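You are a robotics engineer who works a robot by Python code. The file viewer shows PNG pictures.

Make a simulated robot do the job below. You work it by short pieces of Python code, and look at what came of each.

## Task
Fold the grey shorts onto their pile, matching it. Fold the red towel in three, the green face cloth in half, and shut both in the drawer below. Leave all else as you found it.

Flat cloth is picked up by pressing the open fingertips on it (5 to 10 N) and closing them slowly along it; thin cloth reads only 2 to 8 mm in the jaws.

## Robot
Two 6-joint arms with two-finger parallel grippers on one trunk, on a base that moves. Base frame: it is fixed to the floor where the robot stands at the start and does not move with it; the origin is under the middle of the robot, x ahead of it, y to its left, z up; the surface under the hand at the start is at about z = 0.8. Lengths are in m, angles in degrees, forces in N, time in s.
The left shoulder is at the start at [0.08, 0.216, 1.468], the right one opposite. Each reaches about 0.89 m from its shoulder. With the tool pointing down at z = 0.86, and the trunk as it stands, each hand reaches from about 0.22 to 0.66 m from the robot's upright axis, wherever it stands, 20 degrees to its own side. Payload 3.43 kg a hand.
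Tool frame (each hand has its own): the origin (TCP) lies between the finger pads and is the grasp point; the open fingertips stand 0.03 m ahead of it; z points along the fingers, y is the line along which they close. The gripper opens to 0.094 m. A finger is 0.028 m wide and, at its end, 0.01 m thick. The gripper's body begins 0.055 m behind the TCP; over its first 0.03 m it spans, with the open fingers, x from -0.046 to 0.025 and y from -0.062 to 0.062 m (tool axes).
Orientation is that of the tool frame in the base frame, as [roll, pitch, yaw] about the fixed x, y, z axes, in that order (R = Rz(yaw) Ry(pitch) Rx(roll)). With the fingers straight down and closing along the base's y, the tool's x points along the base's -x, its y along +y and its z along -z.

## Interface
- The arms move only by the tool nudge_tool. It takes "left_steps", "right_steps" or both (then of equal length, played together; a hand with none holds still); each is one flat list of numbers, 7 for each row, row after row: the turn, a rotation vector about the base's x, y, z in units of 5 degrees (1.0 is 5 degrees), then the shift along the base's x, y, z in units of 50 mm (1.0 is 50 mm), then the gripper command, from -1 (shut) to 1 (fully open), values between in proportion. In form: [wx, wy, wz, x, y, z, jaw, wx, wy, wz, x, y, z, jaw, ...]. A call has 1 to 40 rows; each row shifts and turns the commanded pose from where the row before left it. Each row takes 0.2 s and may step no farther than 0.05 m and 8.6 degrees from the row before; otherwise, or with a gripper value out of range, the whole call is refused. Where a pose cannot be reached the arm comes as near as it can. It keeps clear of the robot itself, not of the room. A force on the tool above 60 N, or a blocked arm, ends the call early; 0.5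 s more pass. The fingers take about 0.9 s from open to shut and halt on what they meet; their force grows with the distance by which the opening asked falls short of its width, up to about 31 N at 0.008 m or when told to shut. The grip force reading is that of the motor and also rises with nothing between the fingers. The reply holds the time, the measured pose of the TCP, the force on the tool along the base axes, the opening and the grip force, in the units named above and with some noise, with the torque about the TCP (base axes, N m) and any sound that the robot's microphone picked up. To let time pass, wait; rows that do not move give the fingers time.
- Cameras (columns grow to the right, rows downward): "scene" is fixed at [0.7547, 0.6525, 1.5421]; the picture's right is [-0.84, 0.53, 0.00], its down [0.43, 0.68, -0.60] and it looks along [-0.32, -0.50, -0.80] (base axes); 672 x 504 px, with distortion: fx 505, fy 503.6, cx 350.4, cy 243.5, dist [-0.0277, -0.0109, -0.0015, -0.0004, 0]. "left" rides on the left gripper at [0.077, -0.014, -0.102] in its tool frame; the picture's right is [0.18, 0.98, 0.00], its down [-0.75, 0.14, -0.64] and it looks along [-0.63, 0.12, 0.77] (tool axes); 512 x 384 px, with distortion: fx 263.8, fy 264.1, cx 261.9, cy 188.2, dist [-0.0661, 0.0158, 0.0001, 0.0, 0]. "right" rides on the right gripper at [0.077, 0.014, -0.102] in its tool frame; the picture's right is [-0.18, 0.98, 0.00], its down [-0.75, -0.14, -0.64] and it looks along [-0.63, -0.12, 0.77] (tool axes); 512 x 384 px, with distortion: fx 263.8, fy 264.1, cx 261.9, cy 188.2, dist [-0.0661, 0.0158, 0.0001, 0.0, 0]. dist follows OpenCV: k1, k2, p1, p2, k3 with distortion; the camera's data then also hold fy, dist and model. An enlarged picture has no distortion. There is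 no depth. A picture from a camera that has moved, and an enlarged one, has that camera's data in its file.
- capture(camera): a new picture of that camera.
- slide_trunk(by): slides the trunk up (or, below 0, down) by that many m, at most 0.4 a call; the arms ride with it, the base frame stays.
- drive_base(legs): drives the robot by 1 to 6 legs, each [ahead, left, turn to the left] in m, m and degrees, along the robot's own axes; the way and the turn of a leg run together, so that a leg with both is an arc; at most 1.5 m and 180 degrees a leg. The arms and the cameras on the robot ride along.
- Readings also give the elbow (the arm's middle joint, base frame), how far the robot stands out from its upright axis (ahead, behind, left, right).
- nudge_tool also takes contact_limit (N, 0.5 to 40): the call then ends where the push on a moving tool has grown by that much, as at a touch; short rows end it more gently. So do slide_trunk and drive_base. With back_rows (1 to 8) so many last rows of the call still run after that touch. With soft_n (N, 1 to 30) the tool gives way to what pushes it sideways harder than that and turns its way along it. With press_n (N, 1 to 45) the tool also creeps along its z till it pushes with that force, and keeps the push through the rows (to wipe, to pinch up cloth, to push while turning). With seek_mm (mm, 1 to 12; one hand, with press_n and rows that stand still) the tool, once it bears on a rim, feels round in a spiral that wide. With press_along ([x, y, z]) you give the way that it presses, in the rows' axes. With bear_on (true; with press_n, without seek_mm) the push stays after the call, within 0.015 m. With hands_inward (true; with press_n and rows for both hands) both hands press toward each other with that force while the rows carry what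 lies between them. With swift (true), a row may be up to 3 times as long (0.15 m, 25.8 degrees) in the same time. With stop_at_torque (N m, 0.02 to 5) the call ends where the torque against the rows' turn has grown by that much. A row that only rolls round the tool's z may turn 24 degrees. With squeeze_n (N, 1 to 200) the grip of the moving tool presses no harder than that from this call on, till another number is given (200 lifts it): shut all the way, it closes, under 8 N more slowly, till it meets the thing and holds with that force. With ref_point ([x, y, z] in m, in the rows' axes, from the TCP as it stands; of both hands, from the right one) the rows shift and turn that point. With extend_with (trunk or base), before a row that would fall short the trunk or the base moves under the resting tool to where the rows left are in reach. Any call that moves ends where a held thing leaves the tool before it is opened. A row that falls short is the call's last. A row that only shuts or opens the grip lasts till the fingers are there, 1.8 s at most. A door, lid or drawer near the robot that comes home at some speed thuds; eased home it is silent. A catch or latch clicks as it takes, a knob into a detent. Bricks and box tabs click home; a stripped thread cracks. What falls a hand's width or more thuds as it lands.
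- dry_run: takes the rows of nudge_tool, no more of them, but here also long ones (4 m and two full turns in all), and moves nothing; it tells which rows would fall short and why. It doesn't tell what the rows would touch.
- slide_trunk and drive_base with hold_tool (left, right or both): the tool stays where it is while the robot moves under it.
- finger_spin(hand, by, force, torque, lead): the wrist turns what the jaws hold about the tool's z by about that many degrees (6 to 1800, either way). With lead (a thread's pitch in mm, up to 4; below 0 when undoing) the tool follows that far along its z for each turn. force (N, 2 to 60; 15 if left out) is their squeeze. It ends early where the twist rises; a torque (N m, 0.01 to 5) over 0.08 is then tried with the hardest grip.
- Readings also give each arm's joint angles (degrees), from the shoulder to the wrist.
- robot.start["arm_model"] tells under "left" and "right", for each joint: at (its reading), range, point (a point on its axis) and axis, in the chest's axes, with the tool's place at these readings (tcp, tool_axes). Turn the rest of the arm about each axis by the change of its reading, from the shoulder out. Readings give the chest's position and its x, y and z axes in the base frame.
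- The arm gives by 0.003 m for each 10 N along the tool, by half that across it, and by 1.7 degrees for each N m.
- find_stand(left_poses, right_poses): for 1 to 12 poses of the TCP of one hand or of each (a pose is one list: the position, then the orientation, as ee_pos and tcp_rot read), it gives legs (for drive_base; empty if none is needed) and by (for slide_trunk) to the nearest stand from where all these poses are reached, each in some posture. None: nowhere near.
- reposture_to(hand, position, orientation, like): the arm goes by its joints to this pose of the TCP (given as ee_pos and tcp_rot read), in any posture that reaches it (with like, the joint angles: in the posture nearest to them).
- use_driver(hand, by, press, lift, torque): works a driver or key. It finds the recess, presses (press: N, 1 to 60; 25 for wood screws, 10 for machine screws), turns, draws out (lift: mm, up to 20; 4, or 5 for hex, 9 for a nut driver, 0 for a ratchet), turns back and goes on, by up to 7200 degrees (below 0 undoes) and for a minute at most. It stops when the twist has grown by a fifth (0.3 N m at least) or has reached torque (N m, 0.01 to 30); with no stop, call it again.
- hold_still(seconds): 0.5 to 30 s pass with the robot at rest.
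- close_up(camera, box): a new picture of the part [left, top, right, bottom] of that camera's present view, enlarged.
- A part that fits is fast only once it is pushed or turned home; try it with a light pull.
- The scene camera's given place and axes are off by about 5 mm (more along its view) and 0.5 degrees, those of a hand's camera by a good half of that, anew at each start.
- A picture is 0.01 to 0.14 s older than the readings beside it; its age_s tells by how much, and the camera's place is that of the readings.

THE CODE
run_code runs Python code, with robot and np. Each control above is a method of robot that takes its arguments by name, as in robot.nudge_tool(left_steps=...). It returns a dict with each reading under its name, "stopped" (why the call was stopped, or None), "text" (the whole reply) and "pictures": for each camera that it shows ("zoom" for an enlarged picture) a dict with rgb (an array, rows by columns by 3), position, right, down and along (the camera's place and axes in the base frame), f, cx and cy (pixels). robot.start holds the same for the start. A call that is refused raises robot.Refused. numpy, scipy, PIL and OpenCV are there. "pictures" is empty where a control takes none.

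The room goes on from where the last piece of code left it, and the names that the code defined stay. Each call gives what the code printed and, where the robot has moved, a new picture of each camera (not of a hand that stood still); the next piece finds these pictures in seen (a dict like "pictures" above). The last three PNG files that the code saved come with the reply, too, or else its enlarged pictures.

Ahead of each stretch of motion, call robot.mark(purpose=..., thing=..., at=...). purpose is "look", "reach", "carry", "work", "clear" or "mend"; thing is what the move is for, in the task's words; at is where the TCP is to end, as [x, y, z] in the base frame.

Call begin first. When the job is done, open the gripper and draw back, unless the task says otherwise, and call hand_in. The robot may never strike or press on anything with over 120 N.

Request:
begin()

```text
The code runs in /workdir/runs/start0.
time_s: 0.0
left_ee_pos: [0.4548, 0.3175, 1.0057]
left_tcp_rot: [-180.0, 0.0, -180.0]
left_force: [0.0, 0.0, 0.0]
left_moment: [0.0, 0.0, 0.0]
left_opening: 0.0941
left_finger_force: 0.0
left_joint angles: [15.2, 7.5, 0.0, 107.0, 0.0, -114.5, -15.2]
left_elbow: [0.161, 0.238, 1.113]
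right_ee_pos: [0.4385, -0.1378, 0.9124]
right_tcp_rot: [179.9, -0.1, -180.0]
right_force: [0.0, 0.0, 0.0]
right_moment: [0.0, 0.0, 0.0]
right_opening: 0.0941
right_finger_force: 0.1
right_joint angles: [-12.2, 1.7, 0.0, 97.0, 0.1, -98.8, 12.2]
right_elbow: [0.126, -0.206, 1.106]
trunk travel left (down, up): [-0.799, 0.041]
robot x, y, heading: [0.0, 0.0001, 0.0]
stands out: [0.5, 0.33, 0.38, 0.3]
chest position: [0.0003, 0.0, 1.4673]
chest axes: [[1.0, 0.0, -0.0002], [0.0, 1.0, 0.0], [0.0002, 0.0, 1.0]]
at 0 s; pictures: scene, right, left
```

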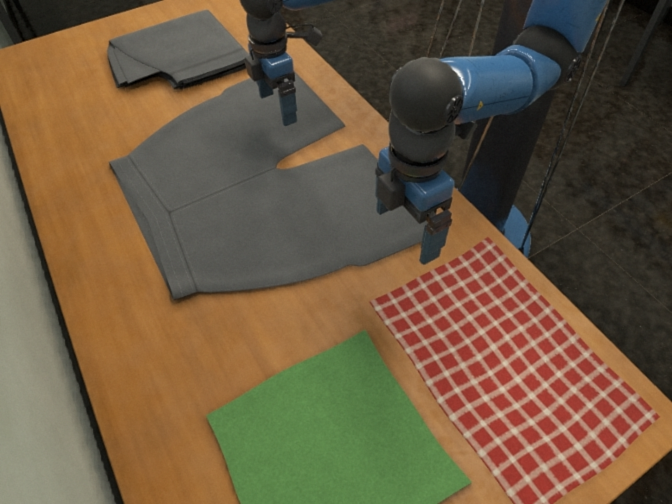

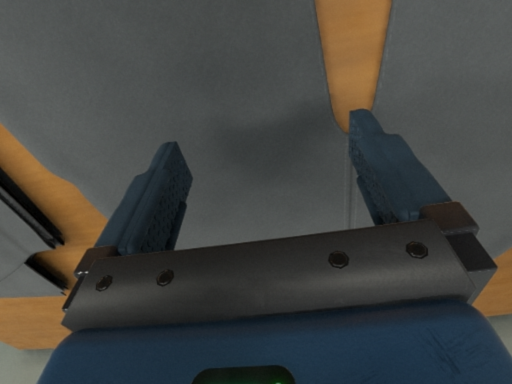

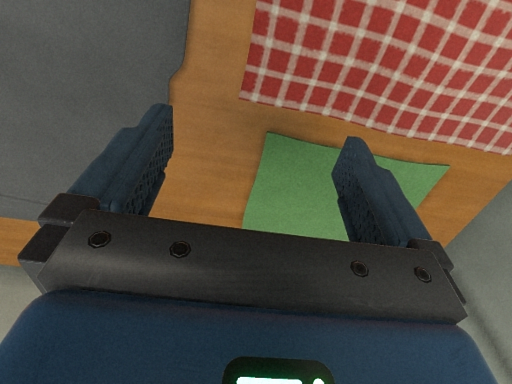

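```python
import json
s=robot.start
for k,v in s.items():
    if k not in('pictures',): print(k, v if k!='text' else '')
for k,p in s['pictures'].items():
    print(k,{a:(b if a!='rgb' else b.shape) for a,b in p.items()})
from PIL import Image
r=robot.close_up(camera='scene',box=[90,0,270,110])
Image.fromarray(r['pictures']['zoom']['rgb']).save('z1.png')
print({a:(b if a!='rgb' else b.shape) for a,b in r['pictures']['zoom'].items()})
r=robot.close_up(camera='scene',box=[90,50,450,320])
Image.fromarray(r['pictures']['zoom']['rgb']).save('z2.png')
```

```text
stopped None
text 
time_s 0.0
left_ee_pos [0.4548, 0.3175, 1.0057]
left_tcp_rot [-180.0, 0.0, -180.0]
left_force [0.0, 0.0, 0.0]
left_moment [0.0, 0.0, 0.0]
left_opening 0.0941
left_finger_force 0.0
left_joint angles [15.2, 7.5, 0.0, 107.0, 0.0, -114.5, -15.2]
left_elbow [0.161, 0.238, 1.113]
right_ee_pos [0.4385, -0.1378, 0.9124]
right_tcp_rot [179.9, -0.1, -180.0]
right_force [0.0, 0.0, 0.0]
right_moment [0.0, 0.0, 0.0]
right_opening 0.0941
right_finger_force 0.1
right_joint angles [-12.2, 1.7, 0.0, 97.0, 0.1, -98.8, 12.2]
right_elbow [0.126, -0.206, 1.106]
trunk travel left (down, up) [-0.799, 0.041]
robot x, y, heading [0.0, 0.0001, 0.0]
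stands out [0.5, 0.33, 0.38, 0.3]
chest position [0.0003, 0.0, 1.4673]
chest axes [[1.0, 0.0, -0.0002], [0.0, 1.0, 0.0], [0.0002, 0.0, 1.0]]
arm_model {'left': {'at': [15.21, 7.49, 0.0, 107.01, -0.01, -114.52, -15.19], 'range': [[-107.0, 107.0], [-66.0, 124.0], [0.0, 0.0], [2.0, 147.0], [-164.0, 164.0], [-115.0, 115.0], [-172.0, 172.0]], 'point': [[0.0797, 0.2156, 0.1021], [0.0797, 0.2156, 0.0002], [0.0934, 0.2193, -0.1076], [0.1608, 0.2376, -0.3543], [0.2649, 0.2659, -0.3458], [0.4545, 0.3174, -0.2562], [0.4545, 0.3175, -0.3262]], 'axis': [[-0.0002, 0.0, 1.0], [0.2623, -0.965, 0.0], [0.0, 0.0, 0.0], [0.2623, -0.965, 0.0], [-0.878, -0.2387, -0.4149], [0.2624, -0.965, -0.0002], [0.0001, -0.0002, 1.0]], 'slides': [False, False, False, False, False, False, False], 'tcp': [0.4544, 0.3175, -0.4612], 'tool_axes': [[-1.0, -0.0004, 0.0001], [-0.0004, 1.0, 0.0002], [-0.0001, 0.0002, -1.0]]}, 'right': {'at': [-12.17, 1.67, 0.0, 97.02, 0.14, -98.78, 12.15], 'range': [[-107.0, 107.0], [-66.0, 124.0], [0.0, 0.0], [2.0, 147.0], [-164.0, 164.0], [-115.0, 115.0], [-172.0, 172.0]], 'point': [[0.0797, -0.2157, 0.1021], [0.0797, -0.2157, 0.0002], [0.0828, -0.215, -0.1085], [0.1263, -0.2056, -0.361], [0.2299, -0.1833, -0.3822], [0.4386, -0.1383, -0.3496], [0.4385, -0.1382, -0.4196]], 'axis': [[0.0002, 0.0, -1.0], [0.2108, -0.9775, 0.0], [0.0, 0.0, 0.0], [0.2108, -0.9775, 0.0], [0.9663, 0.2084, 0.1511], [0.2112, -0.9774, -0.0025], [-0.002, 0.0021, -1.0]], 'slides': [False, False, False, False, False, False, False], 'tcp': [0.4382, -0.1379, -0.5546], 'tool_axes': [[-1.0, -0.0007, 0.002], [-0.0007, 1.0, 0.0021], [-0.002, 0.0021, -1.0]]}}
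scene {'position': array([0.7547, 0.6525, 1.5421]), 'right': array([-0.845 ,  0.5348,  0.    ]), 'down': array([ 0.4288,  0.6776, -0.5975]), 'along': array([-0.3195, -0.5049, -0.8019]), 'f': 505.0, 'cx': 350.4, 'cy': 243.5, 'fy': 503.6, 'dist': array([-0.0277, -0.0109, -0.0015, -0.0004,  0.    ]), 'model': 'radial', 'age_s': 0.09, 'rgb': (504, 672, 3)}
right {'position': array([ 0.3618, -0.1249,  1.0147]), 'right': array([0.1834, 0.983 , 0.0021]), 'down': array([ 0.7551, -0.1422,  0.64  ]), 'along': array([ 0.6295, -0.1158, -0.7683]), 'f': 263.8, 'cx': 261.9, 'cy': 188.2, 'fy': 264.1, 'dist': array([-0.0661,  0.0158,  0.0001,  0.    ,  0.    ]), 'model': 'radial', 'age_s': 0.087, 'rgb': (384, 512, 3)}
left {'position': array([0.3772, 0.304 , 1.1077]), 'right': array([-1.843e-01,  9.828e-01,  7.000e-04]), 'down': array([0.7538, 0.141 , 0.6418]), 'along': array([ 0.6307,  0.1189, -0.7669]), 'f': 263.8, 'cx': 261.9, 'cy': 188.2, 'fy': 264.1, 'dist': array([-0.0661,  0.0158,  0.0001,  0.    ,  0.    ]), 'model': 'radial', 'age_s': 0.088, 'rgb': (384, 512, 3)}
{'position': array([0.7547, 0.6525, 1.5421]), 'right': array([-0.845 ,  0.5348,  0.    ]), 'down': array([ 0.4288,  0.6776, -0.5975]), 'along': array([-0.3195, -0.5049, -0.8019]), 'f': 1845.8, 'cx': 966.2, 'cy': 950.2, 'age_s': 0.09, 'rgb': (506, 672, 3)}
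at 0 s; pictures: z1.png, z2.png
```

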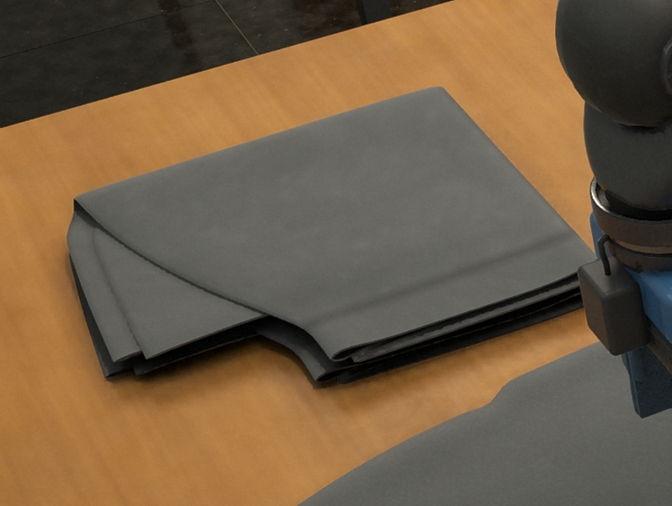

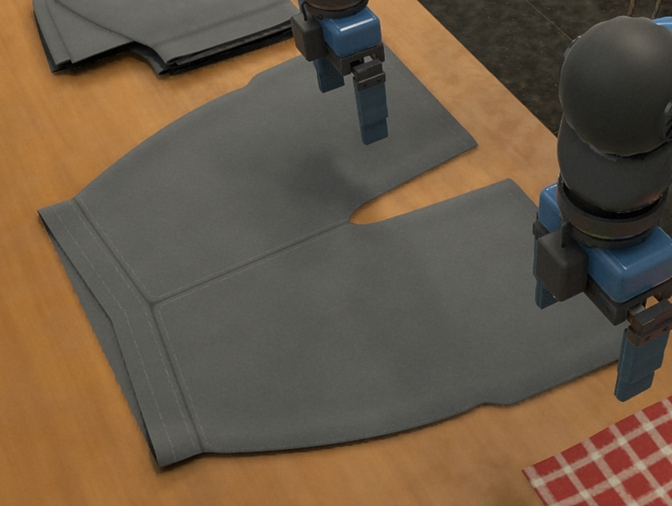

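```python
import cv2, numpy as np
from PIL import Image, ImageDraw
def cam_R(p): return np.array([p['right'],p['down'],p['along']],float)
def proj(p,P):
    P=np.asarray(P,float); c=(P-p['position'])@cam_R(p).T
    x=c[...,0]/c[...,2]; y=c[...,1]/c[...,2]
    if 'dist' in p and p['dist'] is not None:
        k1,k2,p1,p2,k3=p['dist']; r2=x*x+y*y
        f=1+k1*r2+k2*r2*r2+k3*r2**3
        x,y=x*f+2*p1*x*y+p2*(r2+2*x*x), y*f+p1*(r2+2*y*y)+2*p2*x*y
        bad=(r2>2.2)|(c[...,2]<=0)
    else: bad=c[...,2]<=0
    u=p['f']*x+p['cx']; v=p.get('fy',p['f'])*y+p['cy']
    return np.stack([np.where(bad,-1e4,u),np.where(bad,-1e4,v)],-1)
def ray(p,uv):
    K=np.array([[p['f'],0,p['cx']],[0,p.get('fy',p['f']),p['cy']],[0,0,1]])
    d=np.array(p['dist'],float) if p.get('dist') is not None else np.zeros(5)
    n=cv2.undistortPointsIter(np.array([[uv]],float),K,d,None,None,(3,50,1e-9))[0,0]
    return np.array([n[0],n[1],1])@cam_R(p)
def bp(p,uv,z=0.8):
    d=ray(p,uv); return p['position']+d*(z-p['position'][2])/d[2]
def ortho(p,x0,x1,y0,y1,z=0.8,s=1000,grid=0.05,name=None):
    # up = +x , left = +y
    H=int((x1-x0)*s);W=int((y1-y0)*s)
    xs=x1-(np.arange(H)+.5)/s; ys=y1-(np.arange(W)+.5)/s
    X,Y=np.meshgrid(xs,ys,indexing='ij')
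    uv=proj(p,np.stack([X,Y,np.full_like(X,z)],-1)).astype(np.float32)
    im=cv2.remap(p['rgb'],uv[...,0],uv[...,1],cv2.INTER_CUBIC)
    if grid:
        im=im.copy(); ov=im.copy()
        for x in np.arange(np.ceil(x0/grid)*grid,x1,grid):
            r=int((x1-x)*s); cv2.line(ov,(0,r),(W,r),(255,255,255),1); cv2.putText(im,'%.2f'%x,(2,r-2),0,0.4,(0,255,255),1); cv2.putText(ov,'%.2f'%x,(2,r-2),0,0.4,(0,255,255),1)
        for y in np.arange(np.ceil(y0/grid)*grid,y1,grid):
            c=int((y1-y)*s); cv2.line(ov,(c,0),(c,H),(255,255,255),1); cv2.putText(im,'%.2f'%y,(c+2,12),0,0.35,(0,255,255),1); cv2.putText(ov,'%.2f'%y,(c+2,12),0,0.35,(0,255,255),1)
        im=cv2.addWeighted(im,0.75,ov,0.25,0)
    if name: Image.fromarray(im).save(name)
    return im
S0=robot.capture(camera='scene')['pictures']['scene']
ortho(S0,0.1,1.05,-0.85,0.85,s=800,grid=0.1,name='o1.png')
ortho(robot.start['pictures']['left'],0.1,1.05,-0.2,0.95,s=800,grid=0.1,name='o2.png')
ortho(robot.start['pictures']['right'],0.1,1.05,-0.85,0.3,s=800,grid=0.1,name='o3.png')
```

```text
at 0 s; pictures: o1.png, o2.png, o3.png
```

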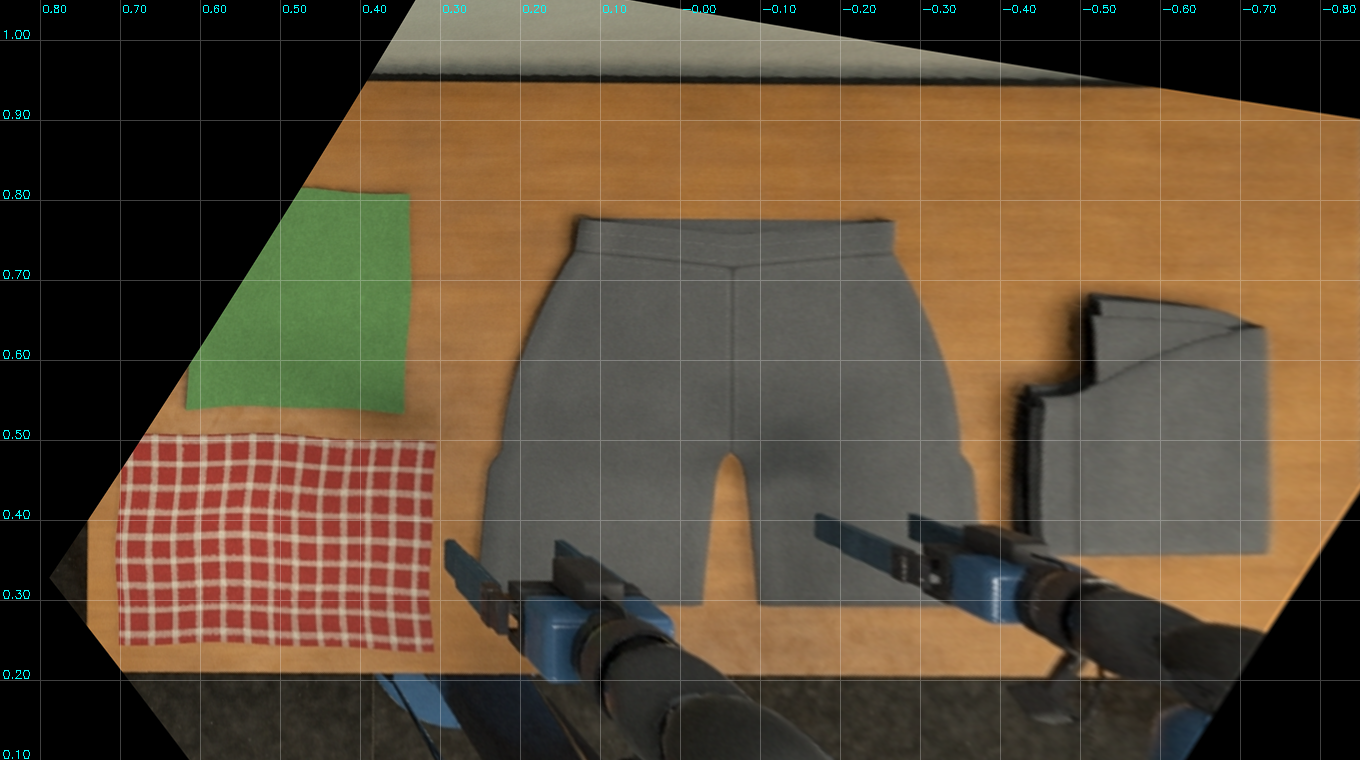

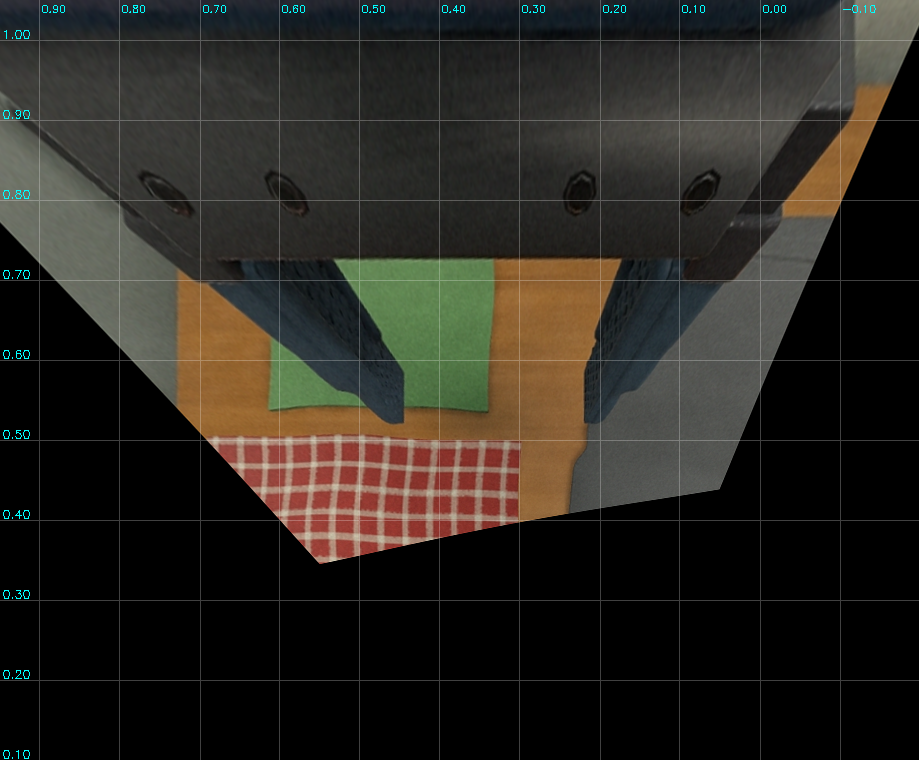

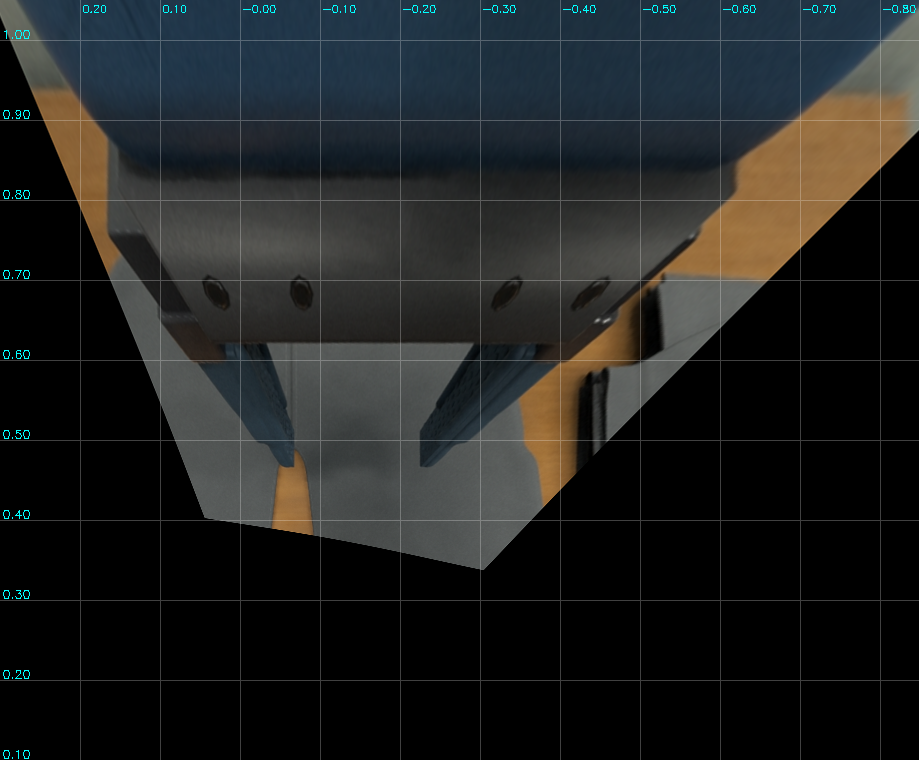

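```python
Z={}
for n,cam,box in [('a','scene',[100,25,200,100]),('b','scene',[160,5,272,95]),('c','right',[0,160,110,310])]:
    r=robot.close_up(camera=cam,box=box); Z[n]=r['pictures']['zoom']
    im=Z[n]['rgb'].astype(float)/255
    im=(np.clip(im*1.3,0,1)**0.7*255).astype(np.uint8)
    Image.fromarray(cv2.resize(im,None,fx=1.6,fy=1.6,interpolation=cv2.INTER_CUBIC)).save('z%s.png'%n)
    print(Z[n]['rgb'].shape)
```

```text
(506, 672, 3)
(506, 672, 3)
(384, 512, 3)
at 0 s; pictures: za.png, zb.png, zc.png
```

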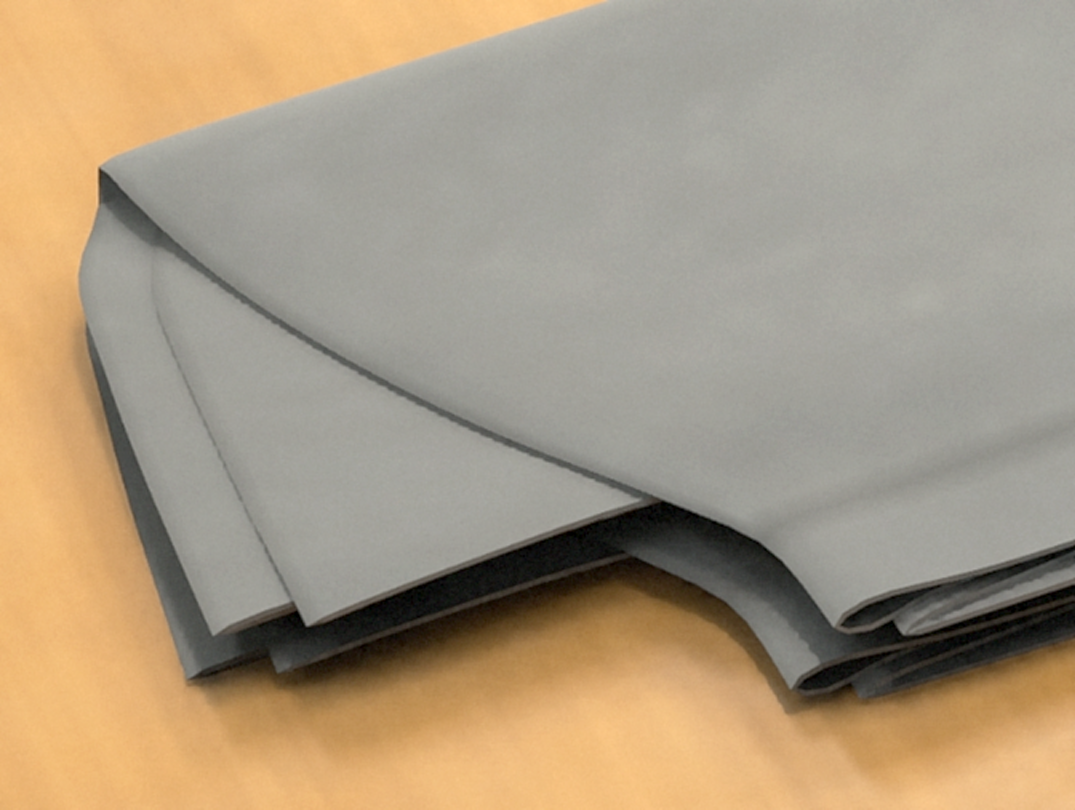

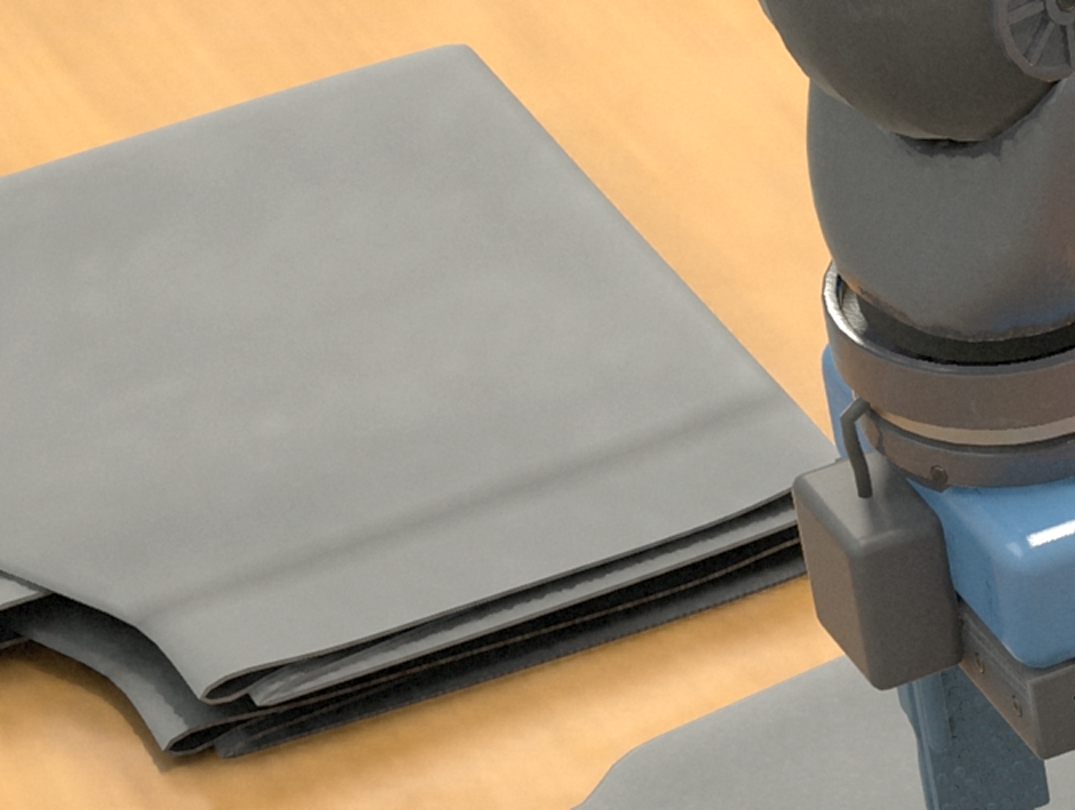

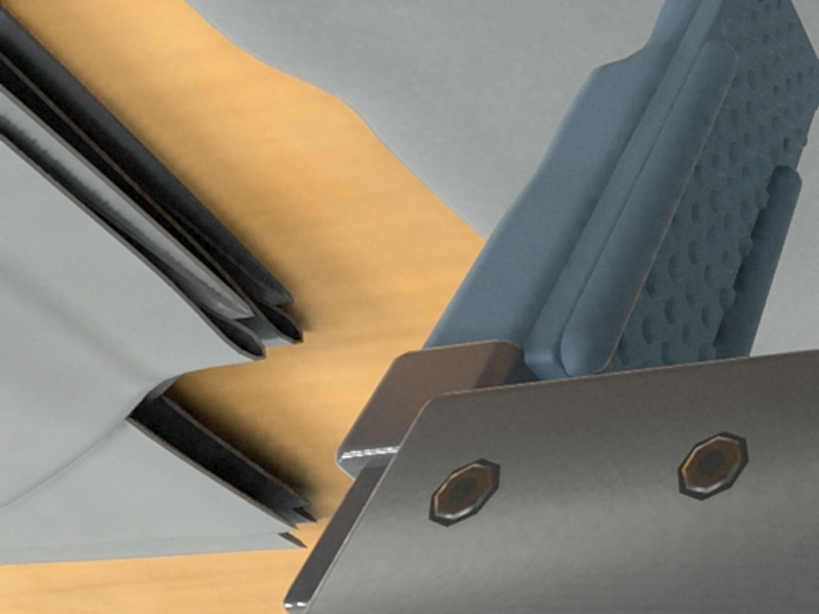

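```python
def tri(*obs):
    A=np.zeros((3,3));b=np.zeros(3)
    for p,uv in obs:
        d=ray(p,uv);d/=np.linalg.norm(d);M=np.eye(3)-np.outer(d,d);A+=M;b+=M@p['position']
    X=np.linalg.solve(A,b)
    e=[np.linalg.norm(np.cross(X-p['position'],ray(p,uv)/np.linalg.norm(ray(p,uv)))) for p,uv in obs]
    return X.round(4),np.round(e,4)
q=lambda u,v:(u/1.6,v/1.6)
for n,a,c in [('up waist',(838,625),(265,358)),('low waist',(793,688),(302,341)),('up hem',(213,635),(305,546)),('low hem',(190,682),(316,520))]:
    print(n,tri((Z['a'],q(*a)),(Z['c'],q(*c))), bp(Z['a'],q(*a),0.8).round(3),bp(Z['c'],q(*c),0.8).round(3))
L0=robot.start['pictures']['left'];R0=robot.start['pictures']['right']
print('towel corner',tri((S0,(370,302)),(L0,(239,98))))
print('green corner',tri((S0,(366,331)),(L0,(267,132))))
print('green corner2',tri((S0,(471,482)),(L0,(449,166))))
print('crotch',tri((S0,(277,167)),(R0,(347,134))))
for z in (0.82,0.83,0.84):
    print(z,'fold far',bp(Z['a'],q(100,168),z).round(3),'fold near',bp(Z['b'],q(465,45),z).round(3),'waist',bp(Z['a'],q(838,625),z).round(3), bp(Z['b'],q(835,462),z).round(3))
print(robot.find_stand(left_poses=[[0.76,0.12,0.83,180,0,180]],right_poses=[[0.76,-0.25,0.83,180,0,180]]))
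```

```text
up waist (array([ 0.5598, -0.4084,  0.8288]), array([0.0012, 0.0012])) [ 0.552 -0.449  0.8  ] [ 0.592 -0.455  0.8  ]
low waist (array([ 0.5721, -0.4166,  0.8121]), array([0.0012, 0.0012])) [ 0.569 -0.432  0.8  ] [ 0.586 -0.436  0.8  ]
up hem (array([ 0.6769, -0.4903,  0.8201]), array([0.0001, 0.0001])) [ 0.675 -0.522  0.8  ] [ 0.709 -0.528  0.8  ]
low hem (array([ 0.6848, -0.5016,  0.804 ]), array([0.0001, 0.0001])) [ 0.684 -0.508  0.8  ] [ 0.691 -0.509  0.8  ]
towel corner (array([0.4973, 0.3021, 0.796 ]), array([0.0036, 0.0036]))
green corner (array([0.5342, 0.3444, 0.7981]), array([0.0043, 0.0043]))
green corner2 (array([0.5384, 0.6166, 0.7978]), array([0.0015, 0.0015]))
crotch (array([ 0.4845, -0.0668,  0.8002]), array([0.0046, 0.0046]))
0.82 fold far [ 0.644 -0.691  0.82 ] fold near [ 0.368 -0.694  0.82 ] waist [ 0.558 -0.419  0.82 ] [ 0.368 -0.428  0.82 ]
0.83 fold far [ 0.646 -0.672  0.83 ] fold near [ 0.373 -0.675  0.83 ] waist [ 0.56  -0.405  0.83 ] [ 0.373 -0.413  0.83 ]
0.84 fold far [ 0.647 -0.653  0.84 ] fold near [ 0.379 -0.656  0.84 ] waist [ 0.563 -0.39   0.84 ] [ 0.379 -0.398  0.84 ]
{'stopped': None, 'text': 'legs: [[0.075, -0.075, 0.0]]\nby: -0.3', 'legs': [[0.075, -0.075, 0.0]], 'by': -0.3, 'pictures': {}}
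at 0 s; pictures: scene
```

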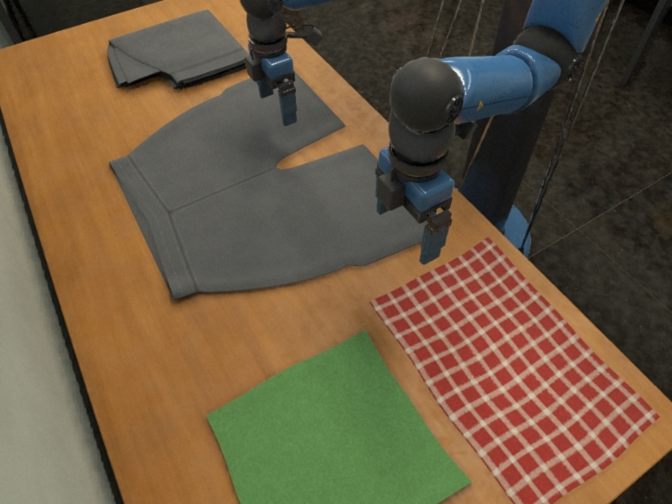

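```python
from scipy.spatial.transform import Rotation as Rot
from scipy.optimize import least_squares
r=robot.close_up(camera='scene',box=[400,0,672,300]); im=r['pictures']['zoom']['rgb'].astype(float)/255
Image.fromarray(cv2.resize((np.clip(im*1.5,0,1)**0.55*255).astype(np.uint8),None,fx=1.6,fy=1.6)).save('base.png')
AM=robot.start['arm_model']
JI=[0,1,3,4,5,6]
def rodr(a,t):
    a=np.asarray(a,float);a=a/np.linalg.norm(a);K=np.array([[0,-a[2],a[1]],[a[2],0,-a[0]],[-a[1],a[0],0]]);return np.eye(3)+np.sin(t)*K+(1-np.cos(t))*K@K
def fk(h,q):
    m=AM[h];R=np.eye(3);t=np.zeros(3);pts=[]
    for i in JI:
        p=np.array(m['point'][i]);pts.append(R@p+t)
        Ri=rodr(m['axis'][i],np.radians(q[i]-m['at'][i]))
        t=R@(p-Ri@p)+t;R=R@Ri
    return R@np.array(m['tcp'])+t,R@np.array(m['tool_axes']).T,pts
def chest(base,zc):
    return np.array([base[0],base[1],zc]),rodr([0,0,1],np.radians(base[2]))
def ik(h,P,Rm,base,zc,q0=None):
    c,Rc=chest(base,zc);Pl=Rc.T@(np.asarray(P)-c);Rl=Rc.T@Rm
    m=AM[h];q0=np.array(m['at'] if q0 is None else q0,float)
    lo=np.array([m['range'][i][0] for i in JI]);hi=np.array([m['range'][i][1] for i in JI])
    def f(x):
        q=np.zeros(7);q[JI]=x;p,R,_=fk(h,q)
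        return np.r_[p-Pl,0.2*Rot.from_matrix(R@Rl.T).as_rotvec()]
    s=least_squares(f,np.clip(q0[JI],lo+.1,hi-.1),bounds=(lo,hi),x_scale=50,max_nfev=60)
    q=np.zeros(7);q[JI]=s.x;p,R,pts=fk(h,q)
    return q,np.linalg.norm(s.fun),[Rc@a+c for a in pts+[p]]
DOWN=Rot.from_euler('xyz',[180,0,180],degrees=True).as_matrix()
def ori(yaw=0,tilt=0,toward=0):
    # yaw: turn about vertical; tilt: fingers lean (deg) so they point toward azimuth 'toward'
    ax=np.array([np.sin(np.radians(toward)),-np.cos(np.radians(toward)),0])
    return rodr(ax,np.radians(tilt))@rodr([0,0,1],np.radians(yaw))@DOWN
print(ori(0,30,0)[:,2],ori(0,30,90)[:,2])
for zc in (1.467,1.37,1.27,1.2):
  for tilt in (0,15,30):
    q,e,p=ik('right',[0.755,-0.25,0.83],ori(0,tilt,0),(0,0,0),zc)
    print(zc,tilt,round(e,4),q.round(0),p[2].round(2))
for zc in (1.467,1.4,1.35,1.3,1.25):
    q,e,p=ik('right',[0.315,-0.37,0.83],ori(0,0,0),(0,0,0),zc);q2,e2,p2=ik('right',[0.315,-0.065,1.05],ori(0,0,0),(0,0,0),zc)
    print(zc,round(e,4),q.round(0),p[2].round(2),round(e2,4),q2.round(0))
```

```text
[ 5.00000000e-01  1.22464680e-16 -8.66025404e-01] [ 3.06161700e-17  5.00000000e-01 -8.66025404e-01]
1.467 0 0.0942 [  3.  49.   0.  12.  -0. -47.  -3.] [ 0.38 -0.23  1.26]
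1.467 15 0.0679 [  3.  47.   0.  12.   1. -36.  -4.] [ 0.37 -0.23  1.25]
1.467 30 0.0486 [  3.  44.   0.  12.   3. -23.  -6.] [ 0.36 -0.23  1.23]
1.37 0 0.0534 [  3.  56.   0.  12.  -0. -59.  -3.] [ 0.4  -0.23  1.2 ]
1.37 15 0.0219 [  3.  55.   0.  12.   1. -49.  -4.] [ 0.4  -0.23  1.19]
1.37 30 0.0 [  3.  45.   0.  27.   3. -42.  -5.] [ 0.36 -0.23  1.14]
1.27 0 0.0231 [  3.  64.   0.  12.  -0. -72.  -3.] [ 0.42 -0.23  1.15]
1.27 15 0.0 [  3.  52.   0.  37.   1. -73.  -3.] [ 0.39 -0.23  1.07]
1.27 30 0.0 [  3.  38.   0.  58.   2. -66.  -4.] [ 0.33 -0.23  1.01]
1.2 0 0.0086 [  3.  70.   0.  12.  -0. -81.  -3.] [ 0.43 -0.23  1.11]
1.2 15 0.0 [  3.  51.   0.  51.   1. -87.  -3.] [ 0.38 -0.23  1.  ]
1.2 30 0.0 [  3.  40.   0.  68.   2. -78.  -3.] [ 0.34 -0.23  0.95]
1.467 0.0 [ 33. -11.   0.  95.  -0. -84. -33.] [ 0.05 -0.2   1.1 ] 0.0271 [ -33.  -11.    0.  133.    0. -115.   33.]
1.4 0.0 [ 33. -12.   0. 108.  -0. -96. -33.] [ 0.05 -0.19  1.04] 0.0624 [ -33.  -13.    0.  143.    0. -115.   33.]
1.35 0.0 [  33.  -11.    0.  117.   -0. -105.  -33.] [ 0.05 -0.2   0.99] 0.0897 [ -33.  -12.    0.  147.   -0. -115.   33.]
1.3 0.0 [  33.   -9.    0.  124.   -0. -115.  -33.] [ 0.06 -0.2   0.94] 0.1228 [ -33.   -8.    0.  147.   -0. -115.   33.]
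1.25 0.0256 [  33.  -11.    0.  132.   -0. -115.  -33.] [ 0.05 -0.2   0.89] 0.1577 [ -33.   -3.    0.  147.   -0. -115.   33.]
at 0 s; pictures: base.png
```

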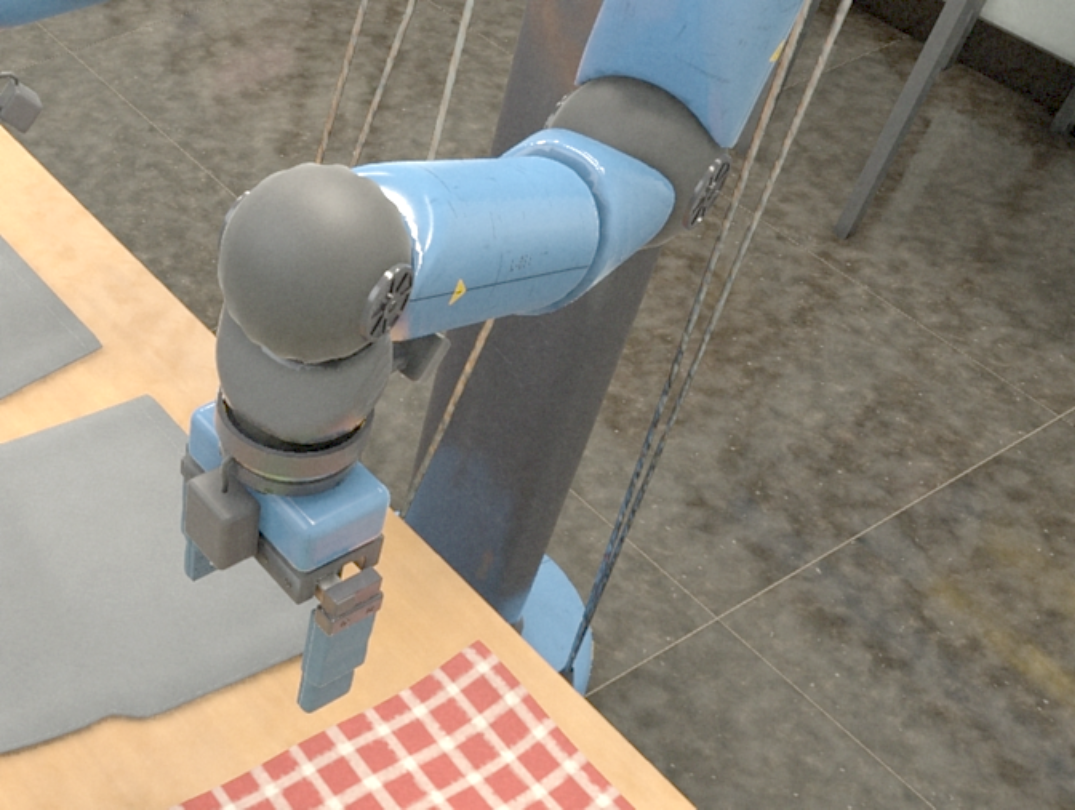

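```python
r=robot.close_up(camera='scene',box=[450,160,562,272]); Zb=r['pictures']['zoom']; im=Zb['rgb'].astype(float)/255
Image.fromarray((np.clip(im*1.5,0,1)**0.55*255).astype(np.uint8)).save('base.png')
r=robot.close_up(camera='scene',box=[90,50,450,320]); Zs=r['pictures']['zoom']
ortho(Zs,0.25,0.82,-0.45,0.32,z=0.80,s=1500,grid=0.05,name='o1.png')
hsv=cv2.cvtColor(Zb['rgb'],cv2.COLOR_RGB2HSV)
m=(hsv[...,0]>95)&(hsv[...,0]<115)&(hsv[...,1]>90)&(hsv[...,2]>70)
pts=[]
for v in range(0,506,12):
    xs=np.where(m[v])[0]
    if len(xs)>5: pts.append((xs.max(),v))
print(pts)
for z in (0.1,0.2,0.3,0.4):
    P=np.array([bp(Zb,p,z) for p in pts]); print(z,np.round(np.hypot(P[:,0],P[:,1]),3))
```

```text
[(np.int64(63), 60), (np.int64(75), 72), (np.int64(89), 84), (np.int64(97), 96), (np.int64(100), 108), (np.int64(97), 120), (np.int64(116), 132), (np.int64(43), 144), (np.int64(18), 156), (np.int64(381), 216), (np.int64(392), 228), (np.int64(402), 240), (np.int64(410), 252), (np.int64(417), 264), (np.int64(424), 276), (np.int64(429), 288), (np.int64(432), 300), (np.int64(428), 312), (np.int64(424), 324), (np.int64(442), 336), (np.int64(443), 348), (np.int64(443), 360), (np.int64(443), 372), (np.int64(442), 384), (np.int64(440), 396), (np.int64(438), 408), (np.int64(436), 420), (np.int64(432), 432)]
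0.1 [0.478 0.466 0.454 0.441 0.428 0.413 0.403 0.374 0.357 0.443 0.439 0.436
 0.432 0.427 0.423 0.417 0.411 0.4   0.389 0.395 0.388 0.382 0.375 0.368
 0.361 0.354 0.347 0.339]
0.2 [0.377 0.365 0.353 0.341 0.329 0.315 0.306 0.28  0.265 0.356 0.354 0.352
 0.35  0.347 0.345 0.341 0.337 0.328 0.319 0.327 0.322 0.318 0.313 0.309
 0.304 0.299 0.295 0.29 ]
0.3 [0.275 0.263 0.253 0.242 0.23  0.217 0.209 0.186 0.174 0.275 0.276 0.277
 0.276 0.276 0.276 0.275 0.273 0.267 0.261 0.271 0.269 0.268 0.266 0.265
 0.263 0.261 0.26  0.258]
0.4 [0.174 0.163 0.153 0.142 0.131 0.119 0.112 0.094 0.088 0.209 0.213 0.217
 0.22  0.223 0.226 0.228 0.23  0.227 0.225 0.237 0.239 0.24  0.242 0.244
 0.245 0.247 0.25  0.251]
at 0 s; pictures: base.png, o1.png
```

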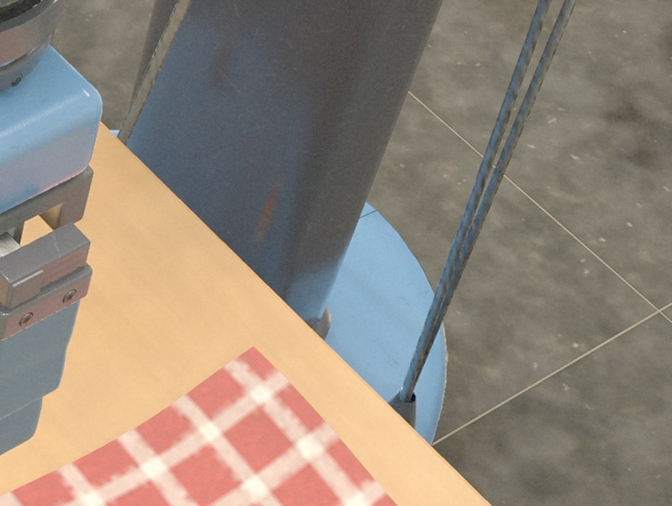

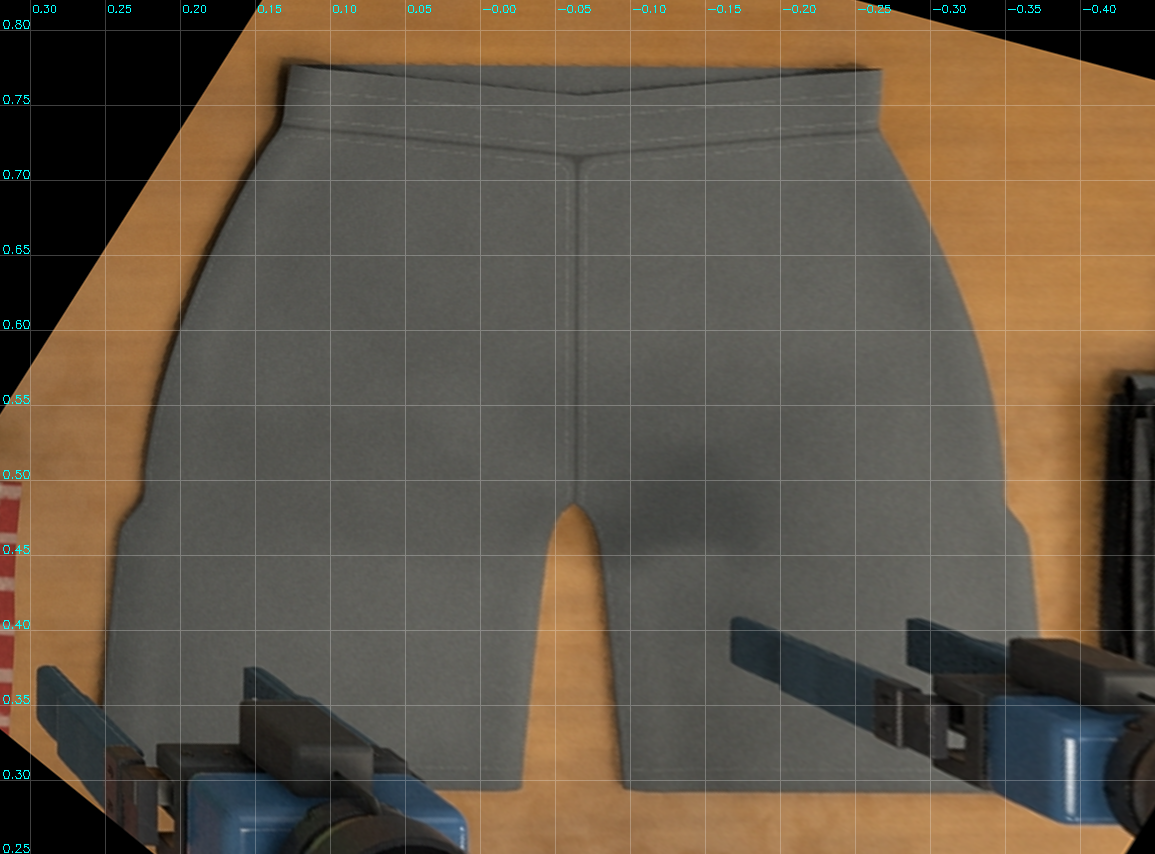

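```python
def segd(a,b,c,d):
    t=np.linspace(0,1,12)[:,None];A=a+(b-a)*t;B=c+(d-c)*t
    return np.linalg.norm(A[:,None]-B[None],axis=-1).min()
def caps(pts,Rm):
    sh,el,wr,tcp=pts[1],pts[2],pts[4],pts[6]
    cam=tcp+Rm@np.array([0.077,0,-0.105])
    return [(sh,el,0.065),(el,wr,0.055),(wr,tcp-Rm[:,2]*0.08,0.055),(tcp-Rm[:,2]*0.06,tcp+Rm[:,2]*0.02,0.03),(cam,cam,0.03)]
def clear2(pl,Rl,pr,Rr):
    return min(segd(a,b,c,d)-r1-r2 for a,b,r1 in caps(pl,Rl) for c,d,r2 in caps(pr,Rr))
def ol(px=0,ly=0,yaw=0):
    # px: fingers lean toward +x; ly: fingers lean toward +y
    return rodr([1,0,0],np.radians(ly))@rodr([0,-1,0],np.radians(px))@rodr([0,0,1],np.radians(yaw))@DOWN
def chk(name,base,zc,L,R,pr=True):
    ql,el,pl=ik('left',L[0],L[1],base,zc);qr,er,prr=ik('right',R[0],R[1],base,zc)
    c=clear2(pl,L[1],prr,R[1])
    if pr: print('%-6s eL %.3f eR %.3f clr %.3f'%(name,el,er,c),ql[JI].round(0),qr[JI].round(0),'elb z %.2f %.2f'%(pl[2][2],prr[2][2]))
    return el,er,c
for psi,ya,ride,zc,tf in [(35,-0.2,0.22,1.33,20),(45,-0.2,0.22,1.35,15),(45,-0.24,0.22,1.33,20),(55,-0.26,0.22,1.33,15)]:
    print(psi,ya,ride,zc,tf)
    A=(0,ya,psi);B=(0,ya-ride,psi)
    chk('K0',A,zc,([0.325,0.22,0.83],ol()),([0.745,0.095,0.826],ol(tf)))
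    chk('K1',A,zc,([0.335,0.07,0.98],ol(20)),([0.745,0.045,0.90],ol(tf,10)))
    chk('K2',B,zc,([0.335,0.07-ride,0.98],ol(20)),([0.745,0.045-ride,0.90],ol(tf,10)))
    chk('K3',B,zc,([0.325,-0.31,0.86],ol(0,10)),([0.745,-0.225,0.835],ol(tf,40)))
    chk('K4',B,zc,([0.325,-0.345,0.835],ol(0,40)),([0.55,-0.65,0.95],ol(0,0)))
```

```text
35 -0.2 0.22 1.33 20
K0     eL 0.000 eR 0.027 clr 0.222 [  -8.   13.   93.    0. -106.  -27.] [ -6.  58.  12. -16. -51.  48.] elb z 0.98 1.17
K1     eL 0.001 eR 0.000 clr 0.147 [ -27.    6.  129.    3. -115.   -7.] [ -0.  43.  53.  -4. -74.  37.] elb z 0.97 1.09
K2     eL 0.001 eR 0.000 clr 0.147 [ -27.    6.  129.    3. -115.   -7.] [ -0.  43.  53.  -4. -74.  37.] elb z 0.97 1.09
K3     eL 0.000 eR 0.000 clr 0.018 [ -56.   10.  101.  -10. -115.   17.] [ 12.  29.  58.  31. -55.  19.] elb z 0.98 1.03
K4     eL 0.006 eR 0.045 clr -0.001 [ -71.   19.   76.  -36. -115.   26.] [  50.    4.  122.   -0. -115.  -15.] elb z 1.00 0.97
45 -0.2 0.22 1.35 15
K0     eL 0.000 eR 0.014 clr 0.229 [ -18.   19.   81.    0. -100.  -27.] [  6.  56.  12. -11. -55.  44.] elb z 1.02 1.18
K1     eL 0.000 eR 0.000 clr 0.140 [ -35.   10.  120.    3. -110.   -8.] [ 13.  38.  60.   0. -80.  34.] elb z 1.00 1.09
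K2     eL 0.000 eR 0.000 clr 0.140 [ -35.   10.  120.    3. -110.   -8.] [ 13.  38.  60.   0. -80.  34.] elb z 1.00 1.09
K3     eL 0.000 eR 0.000 clr 0.005 [ -63.   15.   92.  -10. -109.   15.] [ 26.  27.  60.  35. -61.  14.] elb z 1.01 1.04
K4     eL 0.000 eR 0.035 clr -0.035 [ -77.   24.   65.  -35. -109.   26.] [  66.    3.  121.   -0. -115.  -21.] elb z 1.03 0.99
45 -0.24 0.22 1.33 20
K0     eL 0.000 eR 0.018 clr 0.226 [ -14.   22.   79.    0. -101.  -31.] [  2.  57.  12. -16. -53.  50.] elb z 1.01 1.17
K1     eL 0.000 eR 0.000 clr 0.154 [ -29.   13.  120.    6. -113.  -12.] [  8.  40.  59.  -4. -77.  39.] elb z 0.98 1.08
K2     eL 0.000 eR 0.000 clr 0.154 [ -29.   13.  120.    6. -113.  -12.] [  8.  40.  59.  -4. -77.  39.] elb z 0.98 1.08
K3     eL 0.000 eR 0.000 clr 0.027 [ -58.   14.   97.  -11. -112.    9.] [ 21.  26.  64.  30. -56.  22.] elb z 0.99 1.02
K4     eL 0.000 eR 0.047 clr -0.003 [ -73.   20.   75.  -38. -112.   19.] [  60.    0.  126.   -0. -115.  -15.] elb z 1.00 0.97
55 -0.26 0.22 1.33 15
K0     eL 0.000 eR 0.010 clr 0.234 [-22.  32.  64.   0. -96. -33.] [ 14.  58.  12. -11. -58.  46.] elb z 1.04 1.17
K1     eL 0.000 eR 0.000 clr 0.152 [ -35.   19.  111.    7. -110.  -16.] [ 20.  38.  63.  -1. -83.  36.] elb z 1.00 1.07
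K2     eL 0.000 eR 0.000 clr 0.152 [ -35.   19.  111.    7. -110.  -16.] [ 20.  38.  63.  -1. -83.  36.] elb z 1.00 1.07
K3     eL 0.000 eR 0.000 clr 0.022 [ -62.   18.   91.  -11. -109.    3.] [ 33.  25.  66.  33. -63.  19.] elb z 1.00 1.02
K4     eL 0.000 eR 0.047 clr -0.025 [ -77.   23.   71.  -38. -107.   15.] [  74.   -1.  127.   -0. -115.  -19.] elb z 1.01 0.97
at 0 s; pictures: none, as the robot has not moved
```

```python
for psi,ya,ride,zc,tf in [(45,-0.14,0.36,1.34,15),(45,-0.12,0.37,1.34,12),(40,-0.11,0.37,1.33,15),(50,-0.15,0.37,1.33,10)]:
    print(psi,ya,ride,zc,tf)
    A=(0,ya,psi);B=(0,ya-ride,psi)
    chk('K0',A,zc,([0.325,0.22,0.83],ol()),([0.745,0.095,0.826],ol(tf)))
    chk('K1',A,zc,([0.35,0.12,0.97],ol(18)),([0.74,-0.085,0.93],ol(tf+5,30)))
    chk('K2',B,zc,([0.35,0.12-ride,0.97],ol(18)),([0.74,-0.085,0.93],ol(tf+5,30)))
    chk('K3',B,zc,([0.325,-0.33,0.84],ol(0,15)),([0.745,-0.225,0.835],ol(tf,35)))
    chk('K4',B,zc,([0.325,-0.36,0.835],ol(0,30)),([0.70,-0.45,0.90],ol(0,15)))
```

```text
45 -0.14 0.36 1.34 15
K0     eL 0.000 eR 0.000 clr 0.204 [ -25.   15.   88.    0. -103.  -20.] [ 11.  43.  39.  -9. -70.  37.] elb z 1.00 1.10
K1     eL 0.000 eR 0.000 clr 0.220 [ -37.   13.  116.    3. -111.   -6.] [ 38.  20.  93.  25. -87.  16.] elb z 0.99 1.01
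K2     eL 0.000 eR 0.000 clr 0.082 [ -37.   13.  116.    3. -111.   -6.] [  3.  50.  39.   8. -55.  45.] elb z 0.99 1.14
K3     eL 0.000 eR 0.000 clr 0.019 [ -57.   12.   92.  -15. -107.    8.] [ 17.  34.  51.  26. -56.  24.] elb z 0.99 1.06
K4     eL 0.000 eR 0.000 clr 0.001 [ -67.   16.   83.  -29. -108.   15.] [  34.   25.   84.   15. -106.   15.] elb z 1.00 1.03
45 -0.12 0.37 1.34 12
K0     eL 0.000 eR 0.000 clr 0.199 [ -28.   14.   89.    0. -103.  -17.] [ 13.  42.  41.  -7. -74.  34.] elb z 1.00 1.10
K1     eL 0.000 eR 0.000 clr 0.207 [ -40.   12.  117.    2. -111.   -4.] [ 41.  21.  91.  27. -91.  14.] elb z 0.99 1.01
K2     eL 0.000 eR 0.000 clr 0.075 [ -40.   12.  117.    2. -111.   -4.] [  4.  50.  40.  12. -58.  42.] elb z 0.99 1.14
K3     eL 0.000 eR 0.000 clr 0.020 [ -59.   13.   92.  -15. -107.    9.] [ 18.  35.  50.  28. -60.  21.] elb z 0.99 1.06
K4     eL 0.000 eR 0.000 clr -0.005 [ -68.   17.   82.  -29. -109.   16.] [  35.   25.   85.   15. -106.   14.] elb z 1.00 1.03
40 -0.11 0.37 1.33 15
K0     eL 0.000 eR 0.000 clr 0.197 [ -24.   11.   96.    0. -106.  -16.] [  7.  43.  42.  -9. -72.  35.] elb z 0.98 1.09
K1     eL 0.000 eR 0.000 clr 0.211 [ -38.   11.  121.    1. -114.   -2.] [ 35.  21.  92.  26. -88.  16.] elb z 0.98 1.01
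K2     eL 0.000 eR 0.000 clr 0.071 [ -38.   11.  121.    1. -114.   -2.] [ -1.  52.  38.   9. -55.  44.] elb z 0.98 1.14
K3     eL 0.000 eR 0.000 clr 0.015 [ -57.   11.   96.  -15. -111.   12.] [ 13.  35.  51.  26. -57.  24.] elb z 0.98 1.06
K4     eL 0.000 eR 0.000 clr -0.002 [ -66.   15.   86.  -29. -112.   18.] [  30.   27.   83.   15. -107.   15.] elb z 0.99 1.02
50 -0.15 0.37 1.33 10
K0     eL 0.000 eR 0.000 clr 0.206 [ -29.   19.   84.    0. -103.  -21.] [ 17.  43.  42.  -6. -77.  34.] elb z 1.00 1.09
K1     eL 0.000 eR 0.000 clr 0.216 [ -40.   16.  113.    3. -111.   -8.] [ 45.  21.  92.  27. -94.  16.] elb z 0.99 1.01
K2     eL 0.000 eR 0.000 clr 0.084 [ -40.   16.  113.    3. -111.   -8.] [  9.  52.  38.  13. -59.  42.] elb z 0.99 1.14
K3     eL 0.000 eR 0.000 clr 0.029 [ -58.   15.   91.  -16. -107.    4.] [ 22.  36.  51.  28. -62.  23.] elb z 0.99 1.06
K4     eL 0.000 eR 0.000 clr 0.001 [ -68.   17.   83.  -30. -107.   11.] [  39.   24.   87.   15. -108.   16.] elb z 0.99 1.02
at 0 s; pictures: none, as the robot has not moved
```

```python
ST=dict(robot.start)
def upd(r,show=True):
    for k,v in r.items():
        if k not in ('pictures',): ST[k]=v
    if show:
        print('stop:',r.get('stopped'),'| t',r.get('time_s'),'| base',r.get('robot x, y, heading'),'chest z',ST['chest position'][2])
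        for h in ('left','right'):
            if h+'_ee_pos' in r: print(' ',h,r[h+'_ee_pos'],r[h+'_tcp_rot'],'F',r[h+'_force'],'open',r[h+'_opening'],'gf',r[h+'_finger_force'])
    return r
def leg_to(x,y,hd):
    bx,by,bh=ST['robot x, y, heading'];th=np.radians(hd-bh)
    d=rodr([0,0,1],-np.radians(bh))[:2,:2]@np.array([x-bx,y-by])
    if abs(th)>1e-4:
        V=np.array([[np.sin(th),-(1-np.cos(th))],[1-np.cos(th),np.sin(th)]])/th; d=np.linalg.solve(V,d)
    return [float(d[0]),float(d[1]),float(hd-bh)]
robot.mark(purpose='reach',thing='grey shorts',at=[0.745,0.095,0.83])
lg=leg_to(0,-0.17,50);print(lg)
r=upd(robot.drive_base(legs=[lg]));print(r['text'])
```

```text
[-0.07422012644105887, -0.15916557479394522, 50.0]
stop: None | t 2.8 | base [0.0014, -0.1653, 50.7] chest z 1.4673
  left [0.044, 0.3858, 1.0055] [180.0, -0.1, -129.3] F [0.0, 0.1, 0.1] open 0.0941 gf 0.0
  right [0.3857, 0.0844, 0.912] [179.9, -0.2, -129.3] F [1.6, -0.5, 1.3] open 0.0941 gf 0.1
time_s: 2.8
left_ee_pos: [0.044, 0.3858, 1.0055]
left_tcp_rot: [180.0, -0.1, -129.3]
left_force: [0.0, 0.1, 0.1]
left_moment: [0.01, 0.08, 0.08]
left_opening: 0.0941
left_finger_force: 0.0
left_joint angles: [15.2, 7.5, 0.0, 107.0, 0.0, -114.5, -15.2]
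left_elbow: [-0.081, 0.107, 1.113]
right_ee_pos: [0.3857, 0.0844, 0.912]
right_tcp_rot: [179.9, -0.2, -129.3]
right_force: [1.6, -0.5, 1.3]
right_moment: [0.1, 0.31, -0.04]
right_opening: 0.0941
right_finger_force: 0.1
right_joint angles: [-12.2, 1.7, 0.0, 97.0, 0.1, -98.8, 12.1]
right_elbow: [0.24, -0.2, 1.106]
trunk travel left (down, up): [-0.799, 0.041]
robot x, y, heading: [0.0014, -0.1653, 50.7]
stands out: [0.5, 0.4, 0.38, 0.38]
chest position: [0.0016, -0.1668, 1.4673]
chest axes: [[0.634, 0.7733, -0.0009], [-0.7733, 0.634, 0.0001], [0.0007, 0.0006, 1.0]]
at 3 s; pictures: scene, right, left
```

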